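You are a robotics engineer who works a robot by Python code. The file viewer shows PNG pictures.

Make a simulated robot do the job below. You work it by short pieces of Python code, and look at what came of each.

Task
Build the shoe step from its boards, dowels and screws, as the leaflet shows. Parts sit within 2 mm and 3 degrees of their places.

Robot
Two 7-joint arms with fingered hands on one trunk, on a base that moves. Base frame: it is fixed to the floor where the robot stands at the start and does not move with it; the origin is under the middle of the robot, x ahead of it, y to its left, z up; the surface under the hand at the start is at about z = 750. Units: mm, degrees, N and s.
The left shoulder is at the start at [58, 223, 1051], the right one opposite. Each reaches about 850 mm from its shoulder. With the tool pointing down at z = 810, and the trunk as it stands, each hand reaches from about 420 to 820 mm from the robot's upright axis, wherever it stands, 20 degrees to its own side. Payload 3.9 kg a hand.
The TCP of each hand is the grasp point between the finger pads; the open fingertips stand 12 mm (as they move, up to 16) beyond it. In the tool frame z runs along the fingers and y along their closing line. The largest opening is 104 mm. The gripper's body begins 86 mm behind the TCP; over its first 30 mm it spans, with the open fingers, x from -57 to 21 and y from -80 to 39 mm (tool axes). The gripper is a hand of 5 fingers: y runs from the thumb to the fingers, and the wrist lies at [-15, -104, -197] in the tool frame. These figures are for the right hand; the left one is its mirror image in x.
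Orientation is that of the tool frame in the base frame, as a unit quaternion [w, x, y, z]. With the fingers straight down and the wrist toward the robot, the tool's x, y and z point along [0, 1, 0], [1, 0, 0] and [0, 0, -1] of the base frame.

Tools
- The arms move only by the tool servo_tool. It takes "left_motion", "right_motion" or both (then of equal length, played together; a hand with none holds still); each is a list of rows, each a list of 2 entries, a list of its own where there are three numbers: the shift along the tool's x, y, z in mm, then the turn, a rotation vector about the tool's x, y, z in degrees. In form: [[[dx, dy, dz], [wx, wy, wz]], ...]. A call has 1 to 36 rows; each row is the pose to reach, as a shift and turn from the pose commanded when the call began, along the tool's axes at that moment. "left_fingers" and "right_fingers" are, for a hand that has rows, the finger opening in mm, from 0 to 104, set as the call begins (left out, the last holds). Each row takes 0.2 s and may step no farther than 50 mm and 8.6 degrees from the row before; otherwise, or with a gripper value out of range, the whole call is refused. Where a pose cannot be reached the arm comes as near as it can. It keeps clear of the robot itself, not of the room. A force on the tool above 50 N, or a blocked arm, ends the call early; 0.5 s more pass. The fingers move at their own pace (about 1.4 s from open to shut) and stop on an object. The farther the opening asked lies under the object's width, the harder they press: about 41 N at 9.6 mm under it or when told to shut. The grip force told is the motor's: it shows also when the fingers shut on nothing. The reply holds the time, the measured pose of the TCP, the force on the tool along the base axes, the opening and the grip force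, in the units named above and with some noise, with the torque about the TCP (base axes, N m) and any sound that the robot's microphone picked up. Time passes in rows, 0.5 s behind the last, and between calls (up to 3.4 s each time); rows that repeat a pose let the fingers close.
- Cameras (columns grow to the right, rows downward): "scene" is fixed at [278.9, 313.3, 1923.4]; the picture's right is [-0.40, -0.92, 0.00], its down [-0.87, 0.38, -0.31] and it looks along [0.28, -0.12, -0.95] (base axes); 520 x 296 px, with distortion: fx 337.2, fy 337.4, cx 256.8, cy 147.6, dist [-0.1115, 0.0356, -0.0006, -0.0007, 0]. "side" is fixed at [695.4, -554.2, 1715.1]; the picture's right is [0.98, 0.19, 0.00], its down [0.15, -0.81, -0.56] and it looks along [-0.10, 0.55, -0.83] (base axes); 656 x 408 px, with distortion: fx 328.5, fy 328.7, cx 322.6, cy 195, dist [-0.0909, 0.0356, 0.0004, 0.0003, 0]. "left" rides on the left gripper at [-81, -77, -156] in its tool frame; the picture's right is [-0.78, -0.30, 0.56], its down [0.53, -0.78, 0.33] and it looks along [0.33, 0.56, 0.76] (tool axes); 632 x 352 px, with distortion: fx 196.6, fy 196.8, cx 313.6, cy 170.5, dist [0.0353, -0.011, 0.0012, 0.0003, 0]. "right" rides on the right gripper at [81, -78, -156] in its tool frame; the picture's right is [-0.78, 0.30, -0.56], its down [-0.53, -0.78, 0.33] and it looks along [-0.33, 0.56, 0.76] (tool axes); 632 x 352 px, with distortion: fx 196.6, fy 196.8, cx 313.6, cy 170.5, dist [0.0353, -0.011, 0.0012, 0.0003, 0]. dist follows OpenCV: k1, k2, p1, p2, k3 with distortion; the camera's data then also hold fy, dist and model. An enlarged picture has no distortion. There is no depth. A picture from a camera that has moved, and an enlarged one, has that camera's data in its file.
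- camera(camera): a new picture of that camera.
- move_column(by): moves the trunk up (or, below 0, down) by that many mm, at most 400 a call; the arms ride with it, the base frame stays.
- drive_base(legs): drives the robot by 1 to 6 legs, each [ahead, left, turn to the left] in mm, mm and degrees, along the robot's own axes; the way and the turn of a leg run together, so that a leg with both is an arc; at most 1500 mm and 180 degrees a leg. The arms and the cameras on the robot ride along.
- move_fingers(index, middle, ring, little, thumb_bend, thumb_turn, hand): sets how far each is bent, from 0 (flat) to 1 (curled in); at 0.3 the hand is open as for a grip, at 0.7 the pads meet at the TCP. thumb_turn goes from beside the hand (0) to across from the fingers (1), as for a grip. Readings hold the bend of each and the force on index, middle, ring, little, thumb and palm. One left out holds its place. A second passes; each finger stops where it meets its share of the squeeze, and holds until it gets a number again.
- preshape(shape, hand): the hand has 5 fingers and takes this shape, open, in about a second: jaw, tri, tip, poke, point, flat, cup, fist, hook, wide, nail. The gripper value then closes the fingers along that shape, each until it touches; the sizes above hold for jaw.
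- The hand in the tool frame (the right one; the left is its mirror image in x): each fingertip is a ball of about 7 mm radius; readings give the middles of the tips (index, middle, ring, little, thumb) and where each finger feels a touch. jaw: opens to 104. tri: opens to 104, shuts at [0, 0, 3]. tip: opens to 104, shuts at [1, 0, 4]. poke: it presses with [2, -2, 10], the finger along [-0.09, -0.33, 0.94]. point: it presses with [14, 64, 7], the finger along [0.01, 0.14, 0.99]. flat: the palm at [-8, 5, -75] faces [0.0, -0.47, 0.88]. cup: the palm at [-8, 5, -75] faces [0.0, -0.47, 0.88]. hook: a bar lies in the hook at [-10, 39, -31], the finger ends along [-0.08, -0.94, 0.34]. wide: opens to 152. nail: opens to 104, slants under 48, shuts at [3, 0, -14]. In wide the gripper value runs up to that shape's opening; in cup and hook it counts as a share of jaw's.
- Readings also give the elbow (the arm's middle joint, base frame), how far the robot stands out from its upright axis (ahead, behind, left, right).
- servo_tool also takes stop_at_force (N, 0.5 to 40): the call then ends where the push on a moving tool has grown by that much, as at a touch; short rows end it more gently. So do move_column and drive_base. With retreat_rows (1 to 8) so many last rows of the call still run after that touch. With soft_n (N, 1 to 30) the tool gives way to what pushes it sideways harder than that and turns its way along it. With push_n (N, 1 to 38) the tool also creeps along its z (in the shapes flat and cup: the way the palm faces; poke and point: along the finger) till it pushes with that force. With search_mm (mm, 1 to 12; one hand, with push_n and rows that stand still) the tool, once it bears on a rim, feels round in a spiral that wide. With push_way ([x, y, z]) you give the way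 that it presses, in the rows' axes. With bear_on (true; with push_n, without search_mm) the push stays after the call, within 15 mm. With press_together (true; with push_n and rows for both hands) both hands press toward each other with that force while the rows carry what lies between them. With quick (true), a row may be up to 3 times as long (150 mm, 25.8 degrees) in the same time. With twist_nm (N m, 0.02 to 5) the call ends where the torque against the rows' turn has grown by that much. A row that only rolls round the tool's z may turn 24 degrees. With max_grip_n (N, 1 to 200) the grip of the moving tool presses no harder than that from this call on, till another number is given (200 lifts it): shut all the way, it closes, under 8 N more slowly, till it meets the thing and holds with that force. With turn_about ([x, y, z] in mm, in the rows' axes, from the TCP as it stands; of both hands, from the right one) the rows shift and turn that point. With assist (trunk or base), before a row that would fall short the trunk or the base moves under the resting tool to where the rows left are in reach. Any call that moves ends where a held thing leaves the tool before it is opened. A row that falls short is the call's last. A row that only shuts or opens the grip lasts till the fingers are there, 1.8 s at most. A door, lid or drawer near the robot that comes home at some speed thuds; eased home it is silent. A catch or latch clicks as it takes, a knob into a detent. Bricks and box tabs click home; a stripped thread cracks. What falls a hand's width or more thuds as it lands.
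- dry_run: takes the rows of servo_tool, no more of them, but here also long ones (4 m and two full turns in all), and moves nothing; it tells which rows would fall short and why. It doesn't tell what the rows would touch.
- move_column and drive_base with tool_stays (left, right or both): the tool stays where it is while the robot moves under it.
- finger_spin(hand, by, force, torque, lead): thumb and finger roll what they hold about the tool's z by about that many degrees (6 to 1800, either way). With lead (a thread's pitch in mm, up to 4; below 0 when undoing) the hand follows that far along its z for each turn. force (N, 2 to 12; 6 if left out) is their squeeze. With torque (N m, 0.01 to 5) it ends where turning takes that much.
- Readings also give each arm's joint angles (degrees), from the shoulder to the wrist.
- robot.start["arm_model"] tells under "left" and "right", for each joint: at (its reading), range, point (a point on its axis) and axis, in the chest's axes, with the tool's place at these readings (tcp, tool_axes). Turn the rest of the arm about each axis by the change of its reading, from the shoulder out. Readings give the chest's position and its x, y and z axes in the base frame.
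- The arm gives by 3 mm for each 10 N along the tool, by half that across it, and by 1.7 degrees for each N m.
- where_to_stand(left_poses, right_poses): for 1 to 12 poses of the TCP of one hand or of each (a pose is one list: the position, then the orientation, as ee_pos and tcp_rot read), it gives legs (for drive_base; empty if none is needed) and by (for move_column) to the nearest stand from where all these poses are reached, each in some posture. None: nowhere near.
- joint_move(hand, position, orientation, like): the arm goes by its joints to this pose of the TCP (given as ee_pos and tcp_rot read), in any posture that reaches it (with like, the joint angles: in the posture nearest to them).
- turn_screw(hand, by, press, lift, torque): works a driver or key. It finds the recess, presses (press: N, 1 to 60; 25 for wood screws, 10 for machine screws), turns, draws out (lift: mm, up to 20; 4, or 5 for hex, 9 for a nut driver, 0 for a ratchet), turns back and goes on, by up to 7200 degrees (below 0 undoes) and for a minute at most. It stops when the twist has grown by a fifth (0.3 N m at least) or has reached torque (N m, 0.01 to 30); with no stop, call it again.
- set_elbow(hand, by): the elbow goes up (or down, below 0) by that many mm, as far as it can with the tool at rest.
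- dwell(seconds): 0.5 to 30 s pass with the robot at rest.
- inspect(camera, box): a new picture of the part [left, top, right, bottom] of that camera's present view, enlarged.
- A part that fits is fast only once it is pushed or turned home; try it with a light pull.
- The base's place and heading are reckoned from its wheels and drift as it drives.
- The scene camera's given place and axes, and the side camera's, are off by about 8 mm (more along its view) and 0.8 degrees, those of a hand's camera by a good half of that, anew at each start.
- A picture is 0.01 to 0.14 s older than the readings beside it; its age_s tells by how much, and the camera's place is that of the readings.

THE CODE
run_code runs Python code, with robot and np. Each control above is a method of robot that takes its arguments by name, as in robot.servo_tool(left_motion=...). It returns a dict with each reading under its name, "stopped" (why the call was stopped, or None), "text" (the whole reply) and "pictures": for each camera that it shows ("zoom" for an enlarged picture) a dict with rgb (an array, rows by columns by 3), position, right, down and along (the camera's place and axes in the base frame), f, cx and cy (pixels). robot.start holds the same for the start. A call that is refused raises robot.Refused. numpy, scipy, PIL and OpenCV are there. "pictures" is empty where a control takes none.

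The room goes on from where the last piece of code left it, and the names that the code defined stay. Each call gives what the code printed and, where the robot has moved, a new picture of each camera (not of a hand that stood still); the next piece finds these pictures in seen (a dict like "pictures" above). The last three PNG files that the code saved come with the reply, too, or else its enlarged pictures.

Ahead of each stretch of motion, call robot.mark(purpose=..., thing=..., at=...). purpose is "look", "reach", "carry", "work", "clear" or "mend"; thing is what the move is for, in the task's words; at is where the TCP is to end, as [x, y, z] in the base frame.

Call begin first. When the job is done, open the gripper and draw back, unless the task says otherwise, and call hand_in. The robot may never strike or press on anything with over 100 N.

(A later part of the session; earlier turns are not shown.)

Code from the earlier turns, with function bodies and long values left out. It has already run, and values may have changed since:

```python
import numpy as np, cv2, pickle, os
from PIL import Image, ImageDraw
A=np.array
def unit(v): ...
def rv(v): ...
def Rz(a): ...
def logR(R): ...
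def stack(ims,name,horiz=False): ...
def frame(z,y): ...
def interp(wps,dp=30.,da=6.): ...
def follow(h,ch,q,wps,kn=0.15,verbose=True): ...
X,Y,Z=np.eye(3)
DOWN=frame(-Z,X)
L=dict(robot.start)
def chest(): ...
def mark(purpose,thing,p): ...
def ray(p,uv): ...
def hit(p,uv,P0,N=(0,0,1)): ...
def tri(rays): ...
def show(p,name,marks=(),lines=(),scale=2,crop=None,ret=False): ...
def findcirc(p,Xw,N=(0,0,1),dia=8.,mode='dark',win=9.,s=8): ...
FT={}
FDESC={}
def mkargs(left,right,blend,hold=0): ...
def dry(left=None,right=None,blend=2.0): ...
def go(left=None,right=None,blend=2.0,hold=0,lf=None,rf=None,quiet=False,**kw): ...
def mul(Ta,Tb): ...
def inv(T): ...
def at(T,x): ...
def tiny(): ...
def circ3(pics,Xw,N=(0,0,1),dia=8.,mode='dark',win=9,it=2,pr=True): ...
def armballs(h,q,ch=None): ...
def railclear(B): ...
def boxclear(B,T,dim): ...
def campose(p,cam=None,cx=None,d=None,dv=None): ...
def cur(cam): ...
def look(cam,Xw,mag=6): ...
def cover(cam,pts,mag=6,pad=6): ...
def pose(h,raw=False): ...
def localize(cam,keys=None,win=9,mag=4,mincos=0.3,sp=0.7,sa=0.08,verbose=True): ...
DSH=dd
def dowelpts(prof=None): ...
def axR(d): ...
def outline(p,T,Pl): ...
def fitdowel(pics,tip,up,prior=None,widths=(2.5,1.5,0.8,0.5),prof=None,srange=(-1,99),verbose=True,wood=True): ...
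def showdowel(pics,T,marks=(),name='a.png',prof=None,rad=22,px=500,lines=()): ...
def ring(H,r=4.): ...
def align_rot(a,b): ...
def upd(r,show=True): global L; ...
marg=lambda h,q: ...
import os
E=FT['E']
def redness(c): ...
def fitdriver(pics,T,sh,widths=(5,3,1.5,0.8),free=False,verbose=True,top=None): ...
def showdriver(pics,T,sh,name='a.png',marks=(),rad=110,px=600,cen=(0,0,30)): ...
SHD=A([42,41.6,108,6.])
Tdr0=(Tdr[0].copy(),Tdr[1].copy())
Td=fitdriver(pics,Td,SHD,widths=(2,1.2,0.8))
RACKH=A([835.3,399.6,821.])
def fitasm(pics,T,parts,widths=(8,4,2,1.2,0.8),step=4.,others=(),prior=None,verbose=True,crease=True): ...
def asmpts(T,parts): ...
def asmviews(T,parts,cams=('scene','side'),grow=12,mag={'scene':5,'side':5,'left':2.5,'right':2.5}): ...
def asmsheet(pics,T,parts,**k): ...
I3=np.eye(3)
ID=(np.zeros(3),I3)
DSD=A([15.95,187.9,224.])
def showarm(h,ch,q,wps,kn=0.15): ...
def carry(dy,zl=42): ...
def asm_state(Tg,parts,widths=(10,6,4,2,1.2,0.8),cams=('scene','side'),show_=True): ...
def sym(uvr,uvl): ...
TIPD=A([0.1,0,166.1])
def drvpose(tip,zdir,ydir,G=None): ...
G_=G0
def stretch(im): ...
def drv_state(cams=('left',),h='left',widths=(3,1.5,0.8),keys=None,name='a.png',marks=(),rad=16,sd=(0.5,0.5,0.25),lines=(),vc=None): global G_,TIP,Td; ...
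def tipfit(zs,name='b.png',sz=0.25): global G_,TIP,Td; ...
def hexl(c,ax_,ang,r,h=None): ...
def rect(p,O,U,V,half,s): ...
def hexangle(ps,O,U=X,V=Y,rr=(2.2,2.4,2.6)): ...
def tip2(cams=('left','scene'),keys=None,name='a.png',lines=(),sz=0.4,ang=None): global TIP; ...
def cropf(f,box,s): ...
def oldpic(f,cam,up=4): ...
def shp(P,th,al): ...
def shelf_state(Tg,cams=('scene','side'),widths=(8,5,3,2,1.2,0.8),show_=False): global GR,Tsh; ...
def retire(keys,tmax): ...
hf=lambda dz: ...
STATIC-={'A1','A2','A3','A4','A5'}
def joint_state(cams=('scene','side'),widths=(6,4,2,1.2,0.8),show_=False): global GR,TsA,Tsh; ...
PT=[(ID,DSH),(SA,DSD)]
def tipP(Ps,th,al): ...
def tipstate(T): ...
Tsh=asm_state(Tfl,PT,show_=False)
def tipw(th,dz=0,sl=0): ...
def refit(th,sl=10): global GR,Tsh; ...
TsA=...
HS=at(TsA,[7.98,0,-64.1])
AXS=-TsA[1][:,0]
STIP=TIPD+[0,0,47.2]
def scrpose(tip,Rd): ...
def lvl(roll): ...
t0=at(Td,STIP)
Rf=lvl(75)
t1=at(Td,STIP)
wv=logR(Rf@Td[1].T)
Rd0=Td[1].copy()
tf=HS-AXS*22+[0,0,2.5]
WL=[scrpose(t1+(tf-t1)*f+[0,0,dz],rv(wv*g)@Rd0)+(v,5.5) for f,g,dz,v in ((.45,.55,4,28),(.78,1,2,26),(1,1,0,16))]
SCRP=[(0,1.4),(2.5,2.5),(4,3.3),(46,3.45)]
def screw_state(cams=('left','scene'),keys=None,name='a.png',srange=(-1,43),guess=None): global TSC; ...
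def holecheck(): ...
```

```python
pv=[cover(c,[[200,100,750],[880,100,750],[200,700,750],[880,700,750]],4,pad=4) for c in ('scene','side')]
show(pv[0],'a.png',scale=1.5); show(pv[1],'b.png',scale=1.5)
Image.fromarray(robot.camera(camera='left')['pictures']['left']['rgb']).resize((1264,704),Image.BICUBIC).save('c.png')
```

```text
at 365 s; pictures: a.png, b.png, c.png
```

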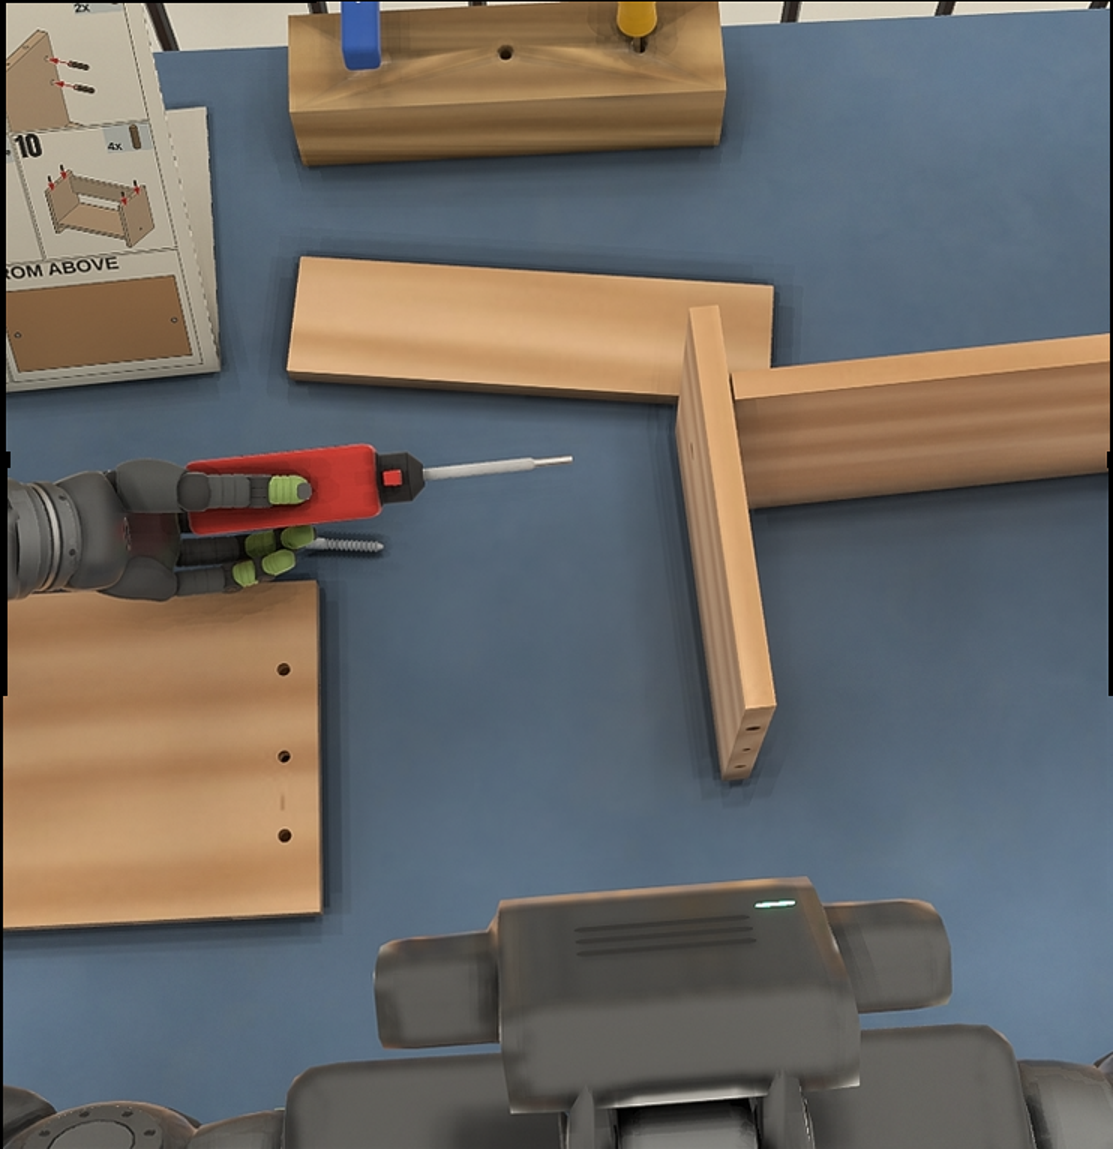

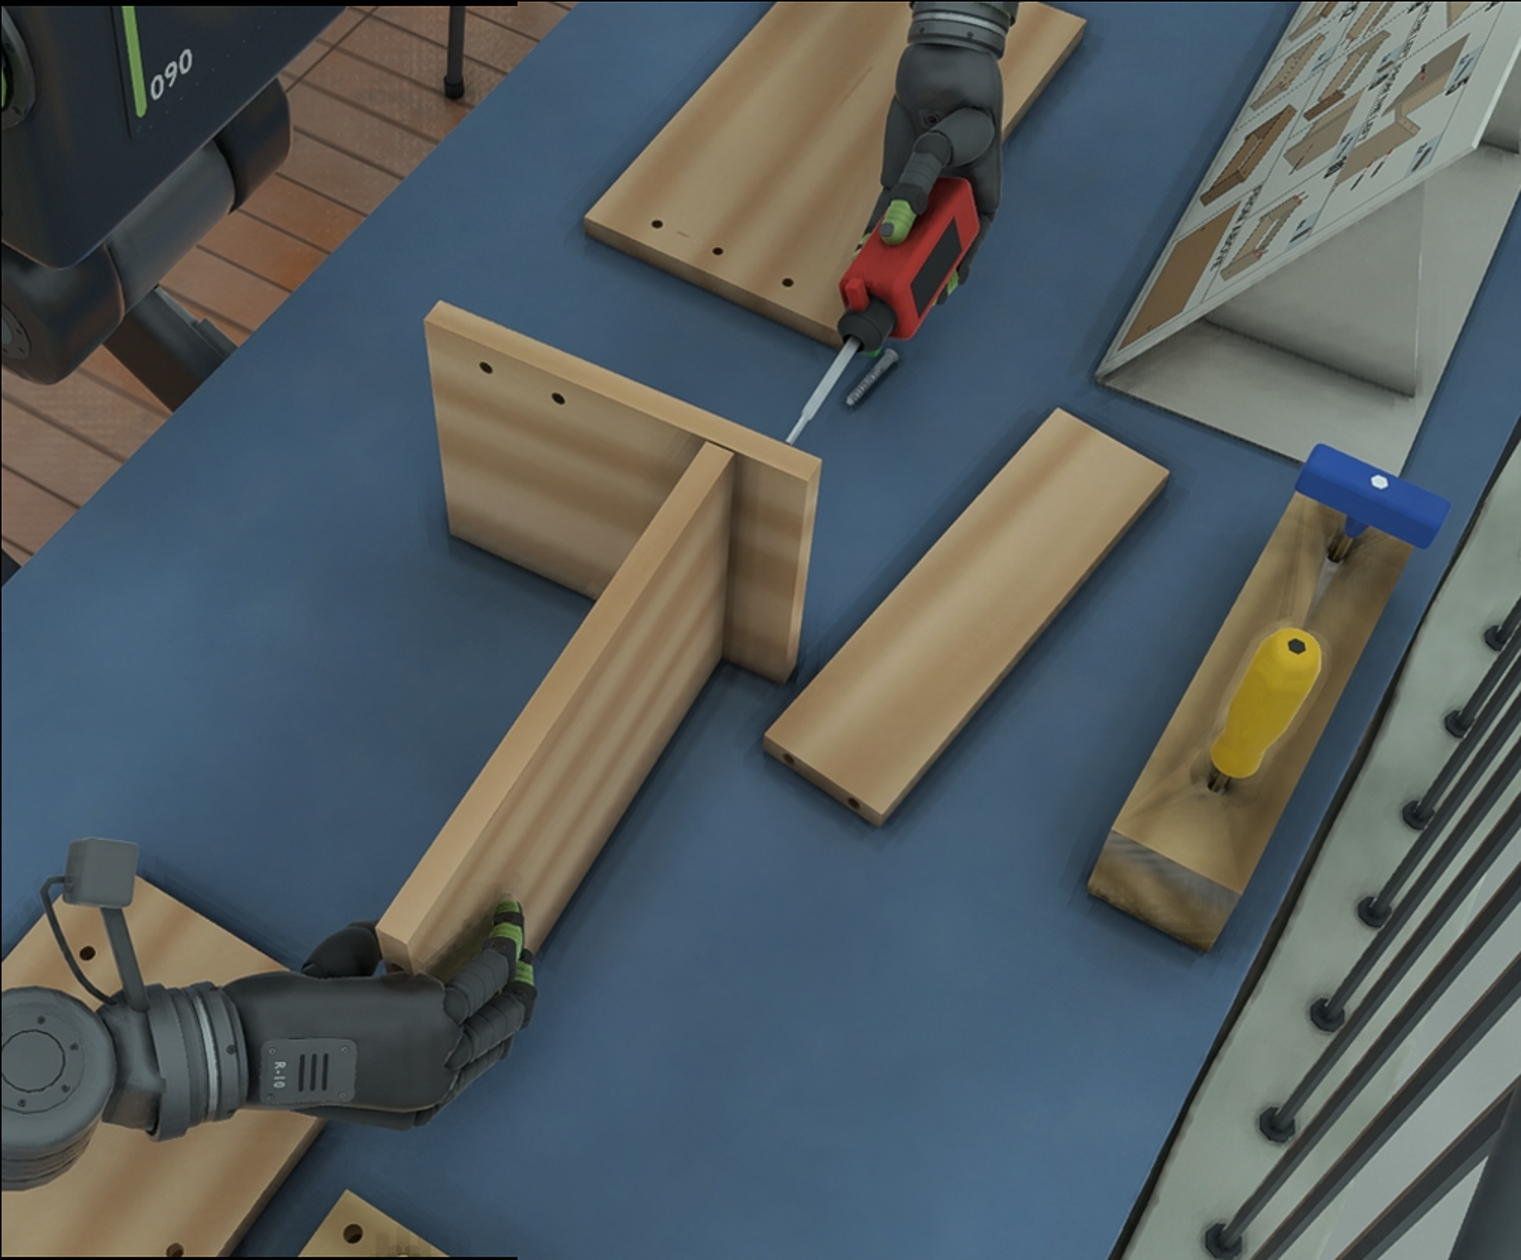

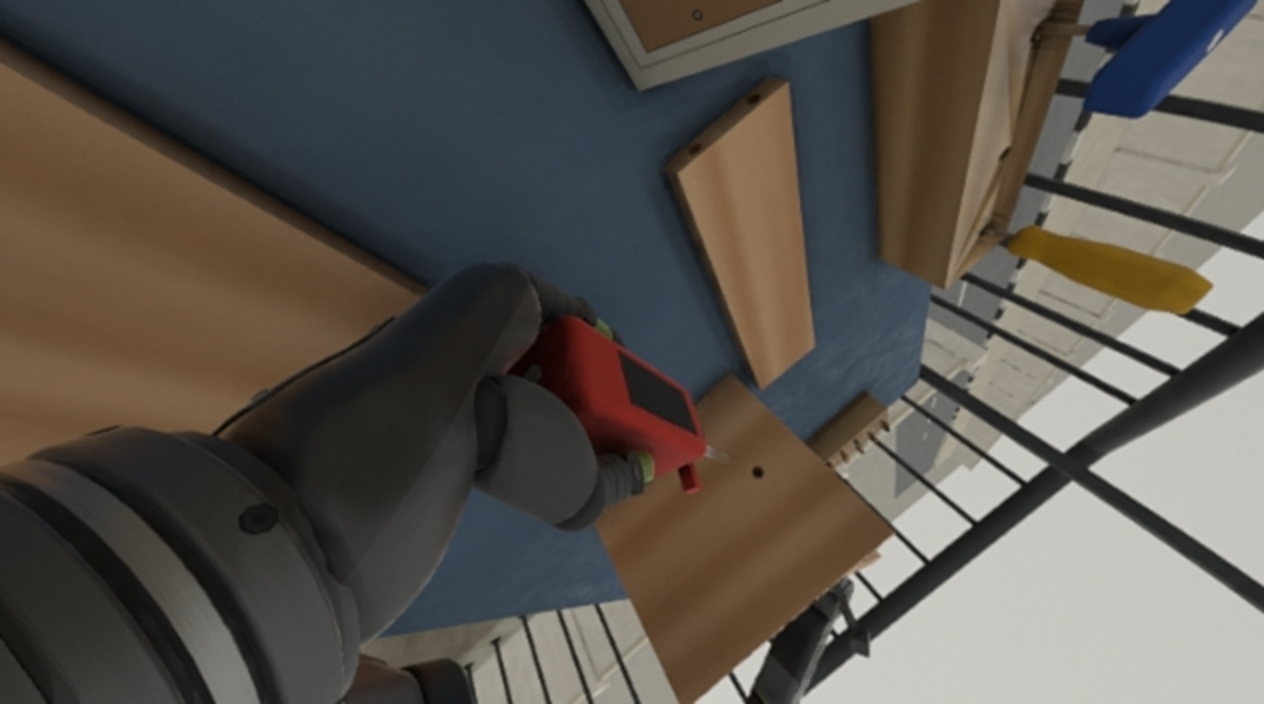

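```python
cs_,cd_=cur('scene'),cur('side')
def T2(a,b): return tri([ray(cs_,A(a,float)),ray(cd_,A(b,float))])
print(T2((465/2.5,121/2.5),(977/2,110/2)) if False else '')
pts={'bl':hit(cs_,A([235/2.5,331/2.5]),750),'br':hit(cs_,A([501/2.5,303/2.5]),750)}
print({k:np.round(v) for k,v in pts.items()})
for cand in ((951/2,198/2),(977/2,110/2),(935/2,147/2)): print(cand,[np.round(x,0) for x in T2((465/2.5,121/2.5),cand)],[np.round(x,0) for x in T2((165/2.5,152/2.5),cand)])
g=A([541,490,753.7]); zs=[look(c,g+[0,25,0],6) for c in ('side','scene')]
TSC=fitdowel(zs,g,unit([0.02,1,0.03]),prof=SCRP,srange=(-1,43),wood=False,widths=(8,5,3,1.8,1.0,0.6),prior=lambda t:A([(at(t,[0,0,4])[2]-753.7)/0.2,(t[1][2,2]-0.033)/0.005]))
showdowel(zs,TSC,prof=SCRP,rad=55)
```

```text
{'bl': array([ 636., 1012.,  750.]), 'br': array([657., 593., 750.])}
(475.5, 99.0) [array([ 798.,  603., 1071.]), array([31., 31.])] [array([ 841., 1050.,  850.]), array([63., 63.])]
(488.5, 55.0) [array([ 756.,  592., 1189.]), array([66., 66.])] [array([ 786.,  999., 1019.]), array([1., 1.])]
(467.5, 73.5) [array([ 749.,  588., 1146.]), array([34., 34.])] [array([769., 984., 975.]), array([48., 48.])]
dowel tip [537.52 495.75 753.25] up [0.17 0.98 0.08] sd [0.04 0.08 0.09 0.19 0.16] [('side', 132, 78), ('scene', 142, 67)]
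at 365 s; pictures: a.png
```

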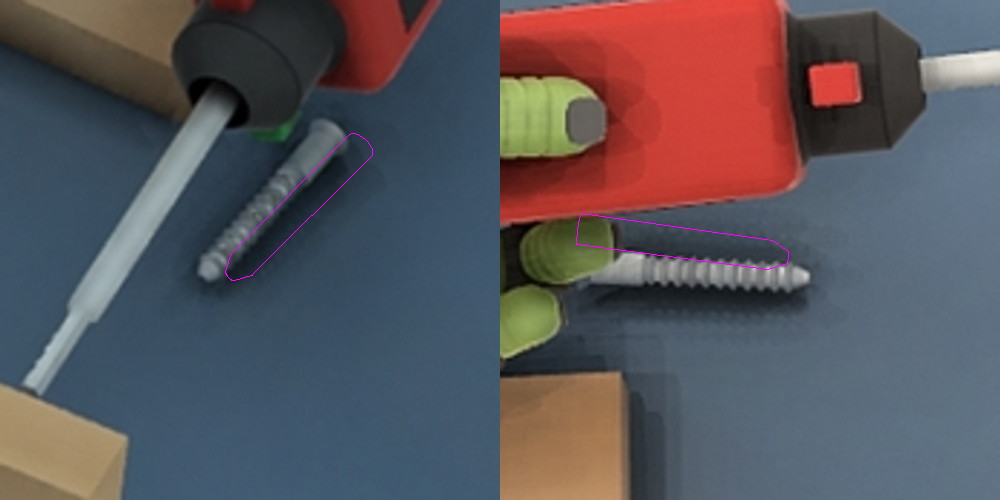

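```python
LEAF=(A([722,802,885.]),frame(unit([150,8,269]),unit([-21,419,0]))); DLEAF=A([6,425,310.])
KEY=(A([838.7,486.3,860]),I3); DKEY=A([80,24,56.]); YEL=(A([833,318,885.]),I3); DYEL=A([32,32,135.]); RACK=(A([832,398,786.]),I3); DRACK=A([80,290,72.])
def bitpose(tip,Rd): return mul((A(tip,float)-Rd@TIPD,Rd),inv(G_))
def clr(h,wps,obs,ch=None,q=None,kn=0.03,extra=None):
    ch=ch or chest(); pts=[pose(h)]+interp([pose(h)]+[(w[0],w[1]) for w in wps],20,6) if q is None else [wps[0][:2]]+interp([(w[0],w[1]) for w in wps],20,6)
    w,log=follow(h,ch,L[h+'_joint angles'] if q is None else q,pts,kn,verbose=False); out={}
    for nm,(T,d) in obs.items():
        out[nm]=round(min(boxclear(armballs(h,q_,ch)+(extra(P) if extra else []),T,d) for q_,P in zip(log,pts)))
    print('  err %.1f marg %.0f'%(w,min(marg(h,q_) for q_ in log)),out,'rail',round(min(railclear(armballs(h,q_,ch)) for q_ in log)),'end',log[-1].round().astype(int)); return log[-1]
drvballs=lambda P:[(at(mul(P,G_),[0,0,z_]),r_) for z_,r_ in ((-30,28),(30,28),(70,24),(100,5),(130,5),(164,3))]
Rh=Rz(-4)@DOWN; Rd0=Td[1].copy(); wv=logR(Rh@Rd0.T); print(wv)
WL=[bitpose(t_,rv(wv*g)@Rd0)+(v,7) for t_,g,v in (([556,405,846],.2,30),([600,430,846],.6,36),([690,425,850],.95,36),([790,404,848],1,34),(RACKH+[0,0,14],1,18))]
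print([w[0].round().tolist() for w in WL])
OBS={'leaf':(LEAF,DLEAF),'key':(KEY,DKEY),'yel':(YEL,DYEL),'rack':(RACK,DRACK),'side':(TsA,DSD)}
clr('left',WL,OBS,extra=drvballs); r=dry(left=WL+[bitpose(RACKH-[0,0,64],Rh)])
```

```text
[ 77.09 -55.61 -61.14]
[[577.0, 555.0, 895.0], [638.0, 517.0, 975.0], [695.0, 433.0, 1009.0], [787.0, 401.0, 1008.0], [833.0, 397.0, 995.0]]
  err 0.1 marg 16 {'leaf': 86, 'key': 62, 'yel': 40, 'rack': 12, 'side': 70} rail 86 end [107  -7 -76  18  67 -67  25]
rows 25 every row is in reach
left fingertips at the last pose, as now bent (base frame): [[943.0, 55.0, 910.0], [950.0, 68.0, 909.0], [949.0, 88.0, 914.0], [955.0, 100.0, 925.0], [901.0, 82.0, 912.0]]
at 365 s; pictures: scene, side
```

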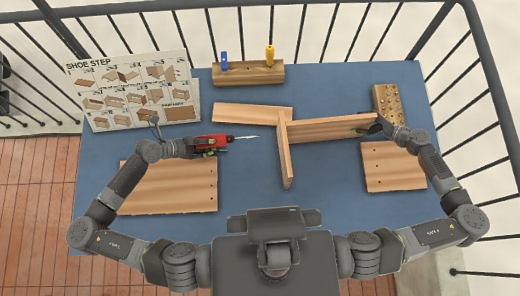

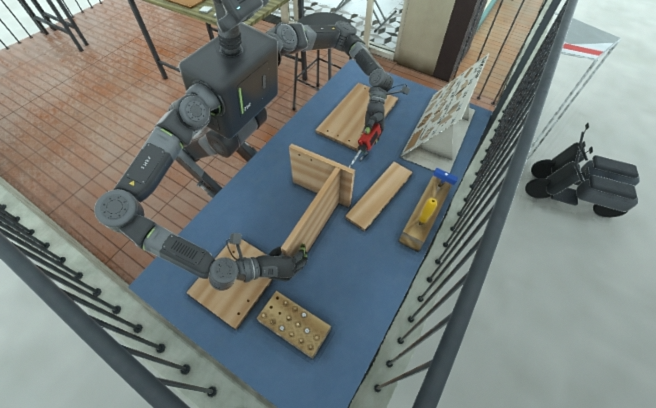

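```python
mark('mend','electric driver',bitpose(RACKH-[0,0,64],Rh)[0]); go(left=WL,hold=1)
def gapcheck():
    global Tsh,TsA
    pics=asmviews(Tsh,PT); Ts1=fitasm(pics,Tsh,[(ID,DSH)],widths=(3,2,1.2,0.8),others=[TsA+(DSD,)],verbose=False); Ta1=fitasm(pics,TsA,[(ID,DSD)],widths=(3,2,1.2,0.8),others=[Tsh+(DSH,)],verbose=False); e=mul(inv(Ts1),Ta1)
    print('  gap %.2f'%(e[0][0]-159.6),logR(e[1]).round(2),'side moved',(Ta1[0]-TsA[0]).round(2),logR(Ta1[1]@TsA[1].T).round(2)); Tsh,TsA=Ts1,Ta1
gapcheck()
zs=drv_state(cams=('left','side','scene'),widths=(6,3,1.5,0.8),keys=['K'],sd=(2,2,1),rad=25,vc=('left','scene'),lines=[ring(RACKH)]); print('hole-tip',(RACKH-TIP).round(2))
```

```text
t=370.5 stopped=None | left joints allow a turn about the tool's z of: [20.0, -10.0] | stops so far: 1, the hardest at 52 N
  L [833.4 398.9 992.1] z [ 0.01 -0.03 -1.  ] y [ 1.   -0.03  0.01] F [ 0.1  0.1 -2.5] M [-0.01 -0.02 -0.01] gap 26.2 grip 40.9 q [107  -8 -72  16  63 -68  24]
  gap 1.02 [0.02 0.02 0.3 ] side moved [ 0.14 -0.43 -0.47] [-0.09 -0.06  0.04]
no features
driver [836.54 401.88 997.5 ] z [-0.03 -0.02 -1.  ] y [ 1.   -0.05 -0.02] sd [0.03 0.05 0.09 0.08 0.05 0.1 ] [('left', 116, 15), ('side', 162, 123), ('scene', 73, 37)] 
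  driver in tool [ 2.9  3.1 -5.5] [1.86 0.29 1.28] tip in tool [  3.9  -2.3 160.5] tip [832.27 397.92 831.5 ]
hole-tip [  3.03   1.68 -10.5 ]
at 370 s; pictures: scene, left, side, a.png
```

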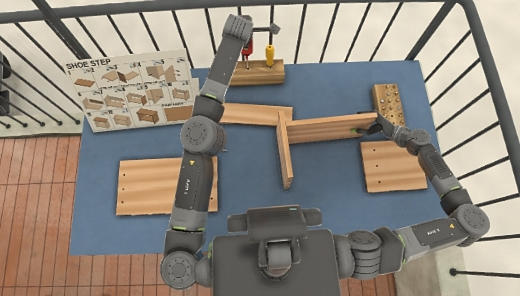

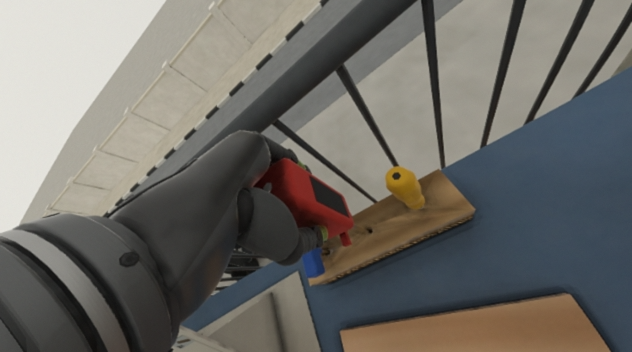

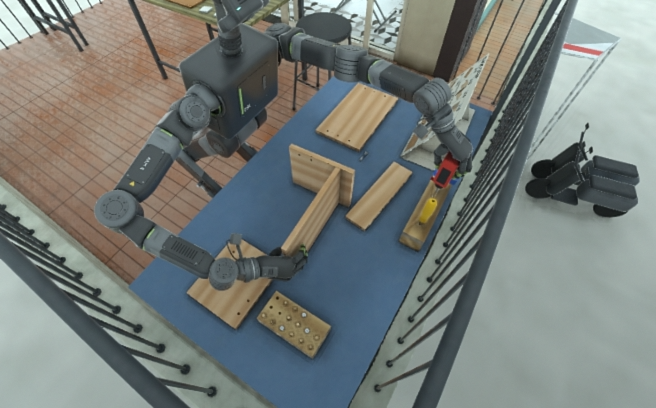

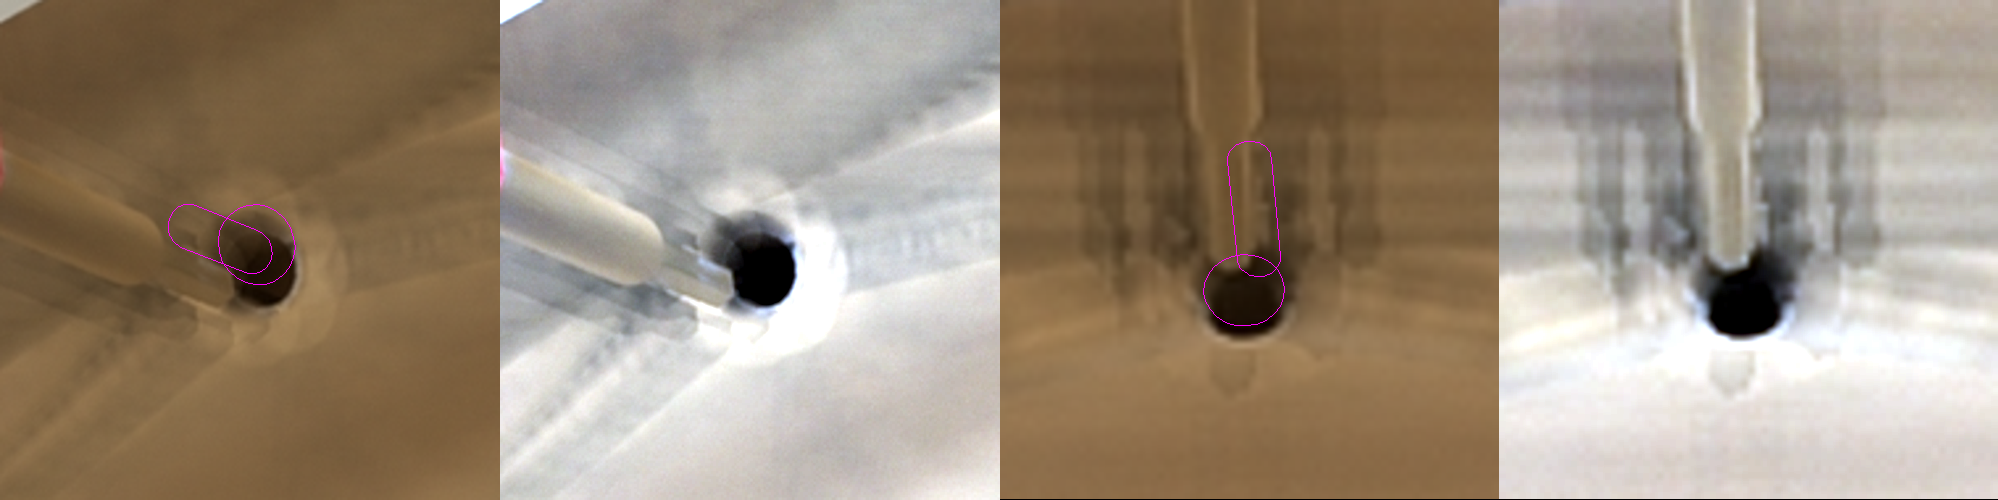

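```python
ym=circ3([look('side',[833,318,950],6),look('scene',[833,318,950],6)],A([833,318,950.]),dia=7.6,mode='dark',win=14); print(ym)
FT['YM']=ym; FDESC['YM']=('dark',7.6,(0,0,1))
zl=look('left',RACKH,6); zc=look('scene',RACKH,6)
hb=A([835.3,399.6,818.5])
for z in (zl,zc): print(z['cam'],findcirc(z,hb,dia=7.5,win=9))
localize('left',keys=['YM'],sp=1.5,sa=0.1)
zs=drv_state(cams=('left','side','scene'),widths=(4,2.5,1.5,0.8),sd=(2,2,1),rad=25,vc=('left','scene'),lines=[ring(hb)],name='b.png'); print('hole-tip',(RACKH-TIP).round(2))
tp=tipfit([look('left',TIP,6),look('scene',TIP,6)],name='a.png',sz=1.0)
```

```text
[840.43 319.57 946.23] [0.04, 0.04] [('side', np.float64(8.1)), ('scene', np.float64(8.1))]
[840.43 319.57 946.23]
left (array([318.94, 185.55]), array([833.56, 400.96, 818.5 ]), np.float64(7.338236804451913), 0.17232711458926125, 50.30248260498047)
scene (array([260.29, 151.39]), array([835.14, 399.71, 818.5 ]), np.float64(7.652109627781962), 0.28519064897077506, 58.55879211425781)
  loc left ['YM'] dv [ 0.59 -1.93 -0.2   0.03  0.01 -0.01] rms 0.00 max 0.01
driver [836.67 400.35 998.08] z [-0.03  0.01 -1.  ] y [ 1.   -0.05 -0.03] sd [0.03 0.03 0.08 0.05 0.04 0.11] [('left', 116, 93), ('side', 165, 112), ('scene', 73, 48)] 
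  driver in tool [ 3.   2.  -5.5] [2.01 2.15 1.18] tip in tool [  9.3  -3.8 160.3] tip [832.24 401.71 832.05]
hole-tip [  3.06  -2.11 -11.05]
  tip [832.24 400.81 832.99] shift [ 0.   -0.89  0.94] in tool [  8.4  -3.7 159.4]
at 370 s; pictures: b.png, a.png
```

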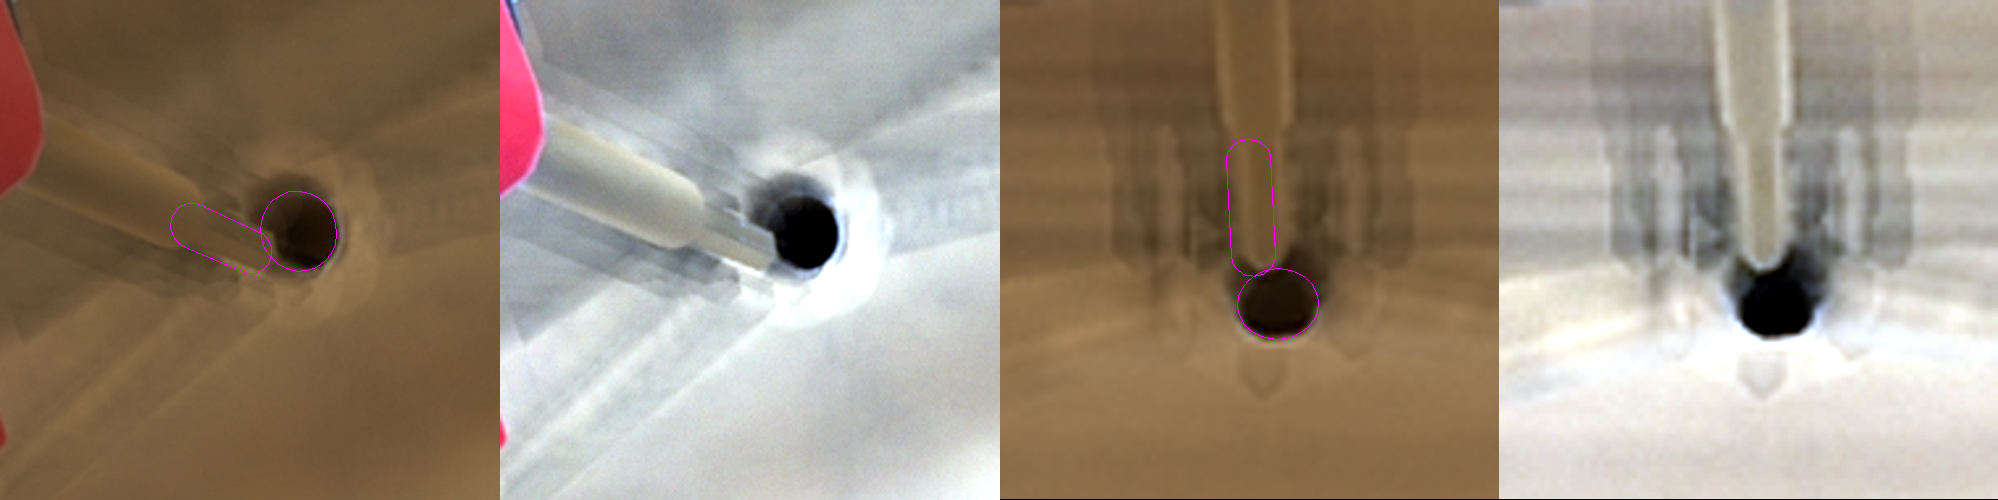

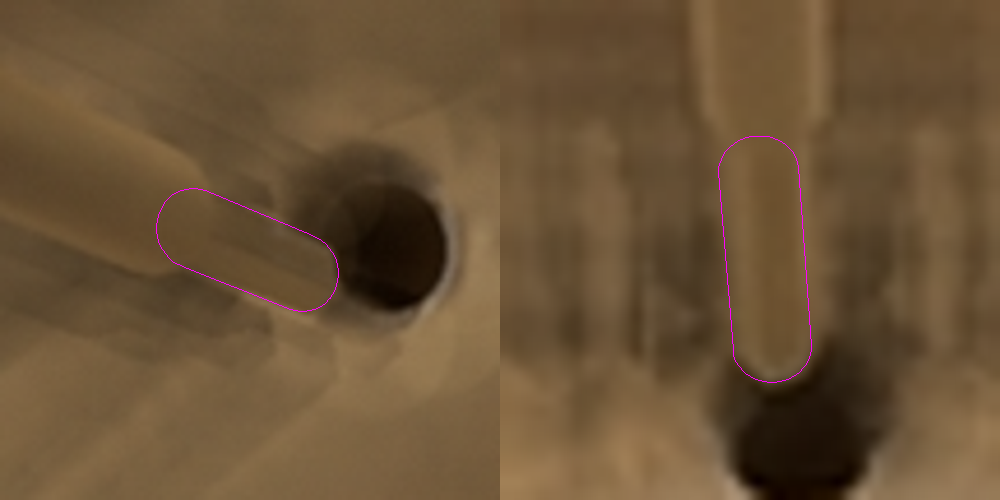

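```python
STATIC|={'YM'}; FT['RH']=A([835.2,399.7,818.5]); FDESC['RH']=('dark',7.5,(0,0,1))
def tomove(h,tip,ax,tip2,ax2):
    p,R=pose(h); Q=align_rot(ax,ax2); return A(tip2,float)+Q@(p-tip),Q@R
hb=FT['RH']; ax=Td[1][:,2]
wl=[tomove('left',tp,ax,hb+[0,0,dz],-Z)+(v,2) for dz,v in ((9,3.5),(-8,5),(-65,5))]
r=go(left=wl,blend=1,stop_at_force=4)
zs=drv_state(cams=('left','side','scene'),widths=(4,2.5,1.5,0.8),keys=['YM'],sd=(2,2,1),name='t.png',vc=('left',)); print('driver-home',(Td[0]-Tdr0[0]).round(1)); os.remove('t.png'); tiny()
```

```text
t=373.2 stopped=stopped in row 11 (left hand): the force on the tool changed by as much as was asked; the commanded pose now lies on the row's line, as far along as the tool got | left joints allow a turn about the tool's z of: [30.0, -20.0] | stops so far: 1, the hardest at 52 N | stopped in row 11 (left hand): the force on the tool changed by as much as was asked; the commanded pose now lies on the row's line, as far along as the tool got
  L [832.4 395.8 952.7] z [ 0.04 -0.03 -1.  ] y [ 1.   -0.03  0.04] F [-0.3 -0.6 -3.1] M [-0.16 -0.01  0.02] gap 25.9 grip 41.2 q [103  -1 -79  32  64 -65  34]
  loc left ['YM'] dv [ 0.   -1.07 -0.05  0.02  0.   -0.01] rms 0.00 max 0.01
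driver [836.91 398.72 958.66] z [-0.01  0.02 -1.  ] y [ 1.   -0.09 -0.01] sd [0.04 0.03 0.06 0.05 0.05 0.16] [('left', 116, 99), ('side', 120, 71), ('scene', 74, 36)] 
  driver in tool [ 3.5  3.8 -5.5] [2.97 2.75 3.63] tip in tool [ 11.8  -4.6 160.2] tip [834.75 401.63 792.6 ]
driver-home [ 0.6 -1.6 36. ]
at 373 s; pictures: scene, left, side
```

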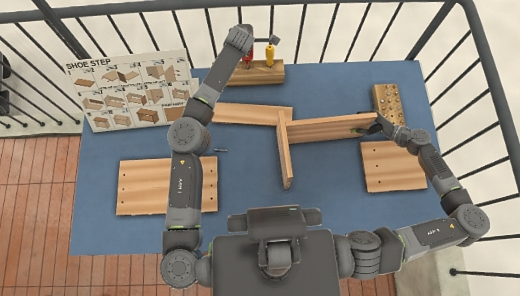

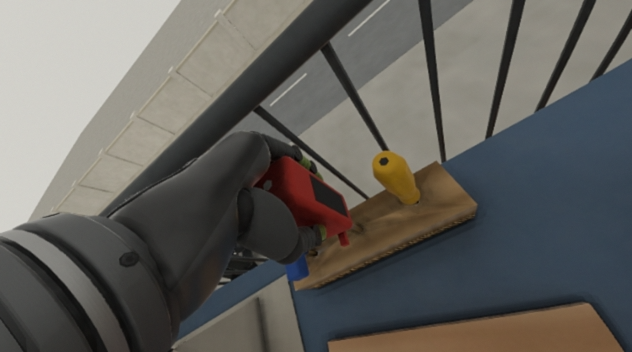

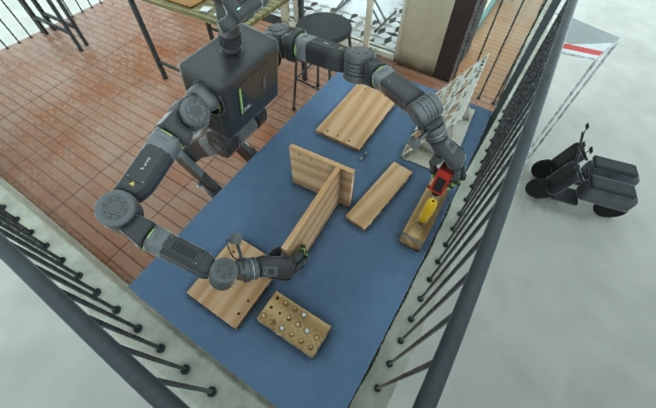

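```python
p,R=pose('left'); r=go(left=[(p+[-1.3,1.2,-4],R,4),(p+[-1.3,1.2,-38],R,5)],blend=1,stop_at_force=6)
zs=drv_state(cams=('left','side','scene'),widths=(4,2.5,1.5,0.8),keys=['YM'],sd=(2,2,1),name='t.png',vc=('left',)); print('driver-home',(Td[0]-Tdr0[0]).round(1)); os.remove('t.png')
g=A([532,492,753.7]); zs=[look(c,g+[0,25,0],6) for c in ('side','scene')]
TSC=fitdowel(zs,g,unit([0.07,1,0.03]),prof=SCRP,srange=(-1,43),wood=False,widths=(3,1.8,1.0,0.6),prior=lambda t:A([(at(t,[0,0,4])[2]-753.7)/0.2,(t[1][2,2]-0.033)/0.005]))
showdowel(zs,TSC,prof=SCRP,rad=55)
```

```text
t=375.6 stopped=None | left joints allow a turn about the tool's z of: [30.0, -30.0] | stops so far: 1, the hardest at 52 N
  L [830.5 399.6 916. ] z [ 0.04 -0.03 -1.  ] y [ 1.   -0.03  0.04] F [-0.1  3.2 -3.6] M [ 0.03  0.03 -0.01] gap 26.9 grip 41.1 q [ 99   2 -80  37  61 -63  38]
  loc left ['YM'] dv [ 1.22 -1.27 -0.5   0.02  0.02 -0.  ] rms 0.01 max 0.01
driver [832.82 397.23 922.86] z [ 0.01  0.06 -1.  ] y [0.98 0.19 0.02] sd [0.05 0.05 0.1  0.1  0.05 0.2 ] [('left', 64, 40), ('side', 103, 41), ('scene', 62, 37)] 
  driver in tool [-0.6  2.3 -6.6] [  1.16   4.86 -12.55] tip in tool [ 13.1  -2.6 158.8] tip [834.63 406.59 757.04]
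driver-home [-3.5 -3.1  0.2]
dowel tip [532.57 492.31 753.66] up [0.1  0.99 0.03] sd [0.03 0.07 0.08 0.07 0.16] [('side', 126, 86), ('scene', 150, 89)]
at 376 s; pictures: scene, left, side, a.png
```

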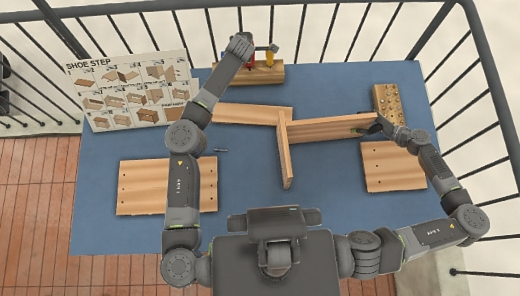

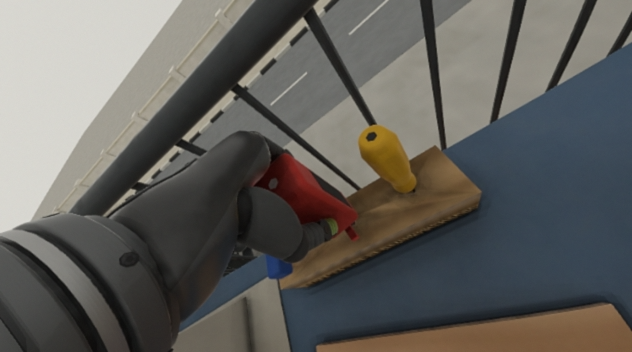

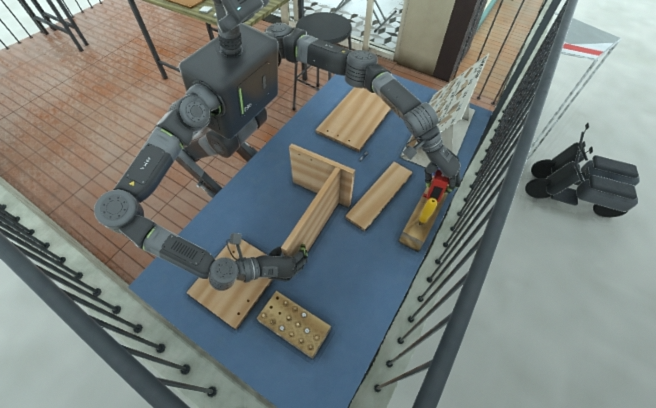

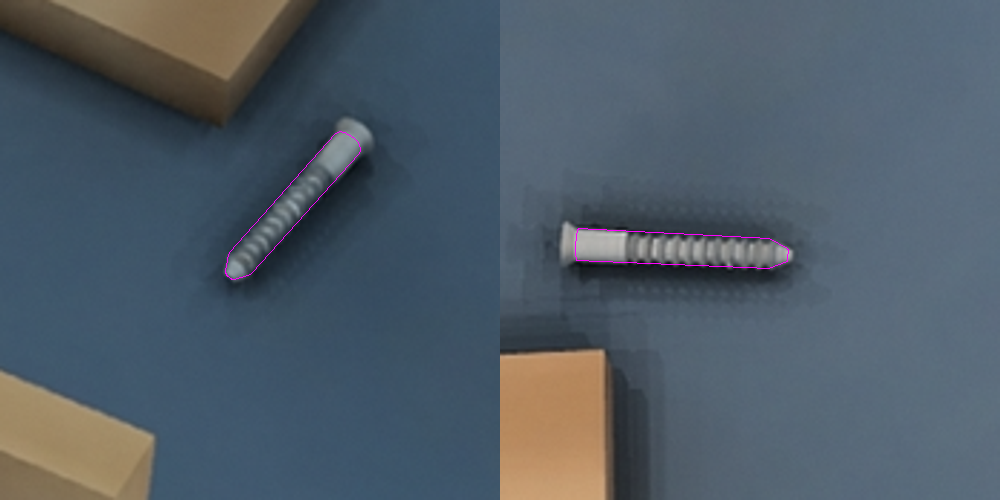

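```python
p,R=pose('left'); mark('clear','electric driver',p+[0,0,85])
sa=TSC[1][:,2]; Rs=frame(-Z,np.cross(sa,Z)); PS=at(TSC,[0,0,36]); print(Rs.round(2),PS)
wl=[(p+[1,-1.5,0.5],R,0.45),(p+[2,-1.5,30],R,14),(p+[0,0,88],R,24),(A([740,430,1010.]),Rz(-3)@DOWN,36),(A([590,515,900.]),Rs,40),(PS+[0,0,75],Rs,30)]
clr('left',wl[3:],OBS); r=dry(left=wl)
if 'every row' in r['text']:
    go(left=wl,lf=70,blend=1.5); mark('mend','screw',PS)
    upd(robot.preshape(shape='nail',hand='left')); print(L['left_fingertips'],L['left_bend'])
    pics=[look('side',E-[0,0,60],6),look('scene',E-[0,0,60],6)]; Td=fitdriver(pics,(Tdr0[0],Rz(10)@Tdr0[1]),SHD,widths=(8,5,3,1.5,0.8)); gapcheck(); tiny()
```

```text
[[ 0.1  1.  -0. ]
 [ 1.  -0.1 -0. ]
 [-0.   0.  -1. ]] [536.08 528.12 754.7 ]
  err 0.0 marg 15 {'leaf': 107, 'key': 61, 'yel': 42, 'rack': 77, 'side': 131} rail 81 end [ 88  54 -87 129  46 -77  73]
rows 22 every row is in reach
left fingertips at the last pose, as now bent (base frame): [[717.0, 286.0, 825.0], [719.0, 300.0, 825.0], [715.0, 316.0, 830.0], [729.0, 328.0, 841.0], [669.0, 300.0, 826.0]]
t=381.9 stopped=None | left joints allow a turn about the tool's z of: [230.0, -100.0] | stops so far: 1, the hardest at 52 N
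  L [536.2 529.2 828.9] z [-0.   -0.01 -1.  ] y [ 0.99 -0.1  -0.  ] F [-0.3  0.2 -0.3] M [ 0.02 -0.   -0.01] gap 68.5 grip 0.0 q [ 86  54 -86 129  46 -77  72]
t=382.8 stopped=None | stops so far: 1, the hardest at 52 N
  L [536.  529.2 829. ] z [-0.   -0.01 -1.  ] y [ 0.99 -0.1  -0.  ] F [-0.1  0.4 -0.5] M [-0.    0.03 -0.02] gap 92.7 grip 0.1 q [ 86  54 -85 129  46 -77  72]
  R [566.1  43.2 845.9] z [-0.02  0.86 -0.51] y [0.98 0.11 0.14] F [-0.8  0.4 -3. ] M [ 0.   -0.06  0.01] gap 6.6 grip 41.0 q [ 44  81 -56  92 165 -40 -34]
[[-0.2, 58.5, 2.3], [9.6, -4.4, -42.0], [25.0, -6.6, -50.9], [35.6, -8.4, -56.6], [-0.5, -59.5, 1.2]] [0.31, 0.9, 0.92, 0.93, 0.34, 0.99]
driver [835.58 396.4  921.98] z [-0.    0.02 -1.  ] y [ 1.    0.05 -0.  ] sd [0.03 0.03 0.05 0.05 0.03 0.11] [('side', 196, 133), ('scene', 210, 120)] 
  gap 0.99 [ 0.02 -0.02  0.26] side moved [ 0.02 -0.16  0.08] [-0.32 -0.01 -0.07]
at 385 s; pictures: scene, left, side
```

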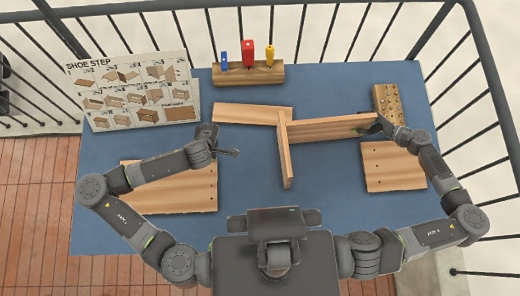

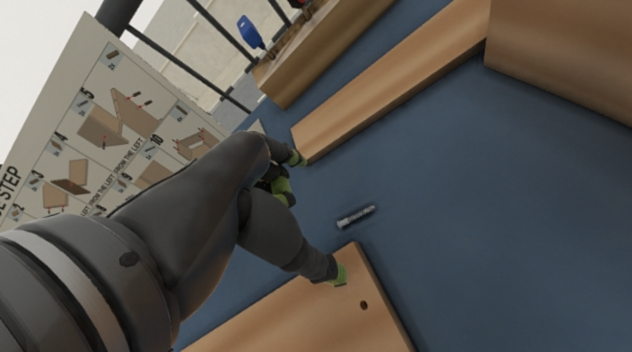

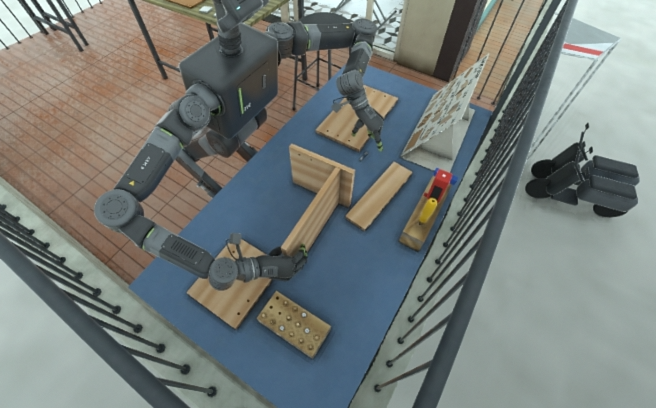

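```python
PS=at(TSC,[0,0,36]); p,R=pose('left')
go(left=[(PS+[0,0,22],Rs,9)],lf=17,blend=1.5,hold=2); print(L['left_fingertips'],L['left_bend'])
localize('left',keys=['T4','T5','T6','T1','T2','T3'],mincos=0.2); Pl_=pose('left'); tips=at(Pl_,L['left_fingertips'])[[0,4]]; print(tips.round(1))
ims=[]
for c in ('left','side','scene'):
    z=look(c,PS+[0,0,20],6 if c!='left' else 3.5); t,R_=campose(z); rr=int(60*z['f']/((PS-t)@R_[:,2])); ims.append(show(z,None,marks=list(tips)+[PS],crop=(PS+[0,0,20],rr),scale=330/rr))
stack(ims,'a.png',True)
```

```text
t=389.1 stopped=None | left joints allow a turn about the tool's z of: [230.0, -100.0] | stops so far: 1, the hardest at 52 N
  L [537.  527.6 776.3] z [ 0. -0. -1.] y [ 1.   -0.09  0.  ] F [-0.3  0.8 -0.9] M [0.02 0.02 0.06] gap 17.3 grip 0.1 q [ 79  53 -88 127  37 -73  75]
[[-3.1, 15.9, -14.2], [8.4, -5.1, -47.0], [25.3, -6.9, -54.4], [35.7, -8.4, -60.5], [-2.7, -16.0, -14.1]] [0.73, 0.93, 0.95, 0.96, 0.5, 1.0]
  loc left ['T4'] dv [ 0.13 -0.68  0.46  0.03  0.   -0.01] rms 0.01 max 0.01
[[553.2 522.6 790.4]
 [521.5 526.  790.1]]
at 389 s; pictures: scene, left, side, a.png
```

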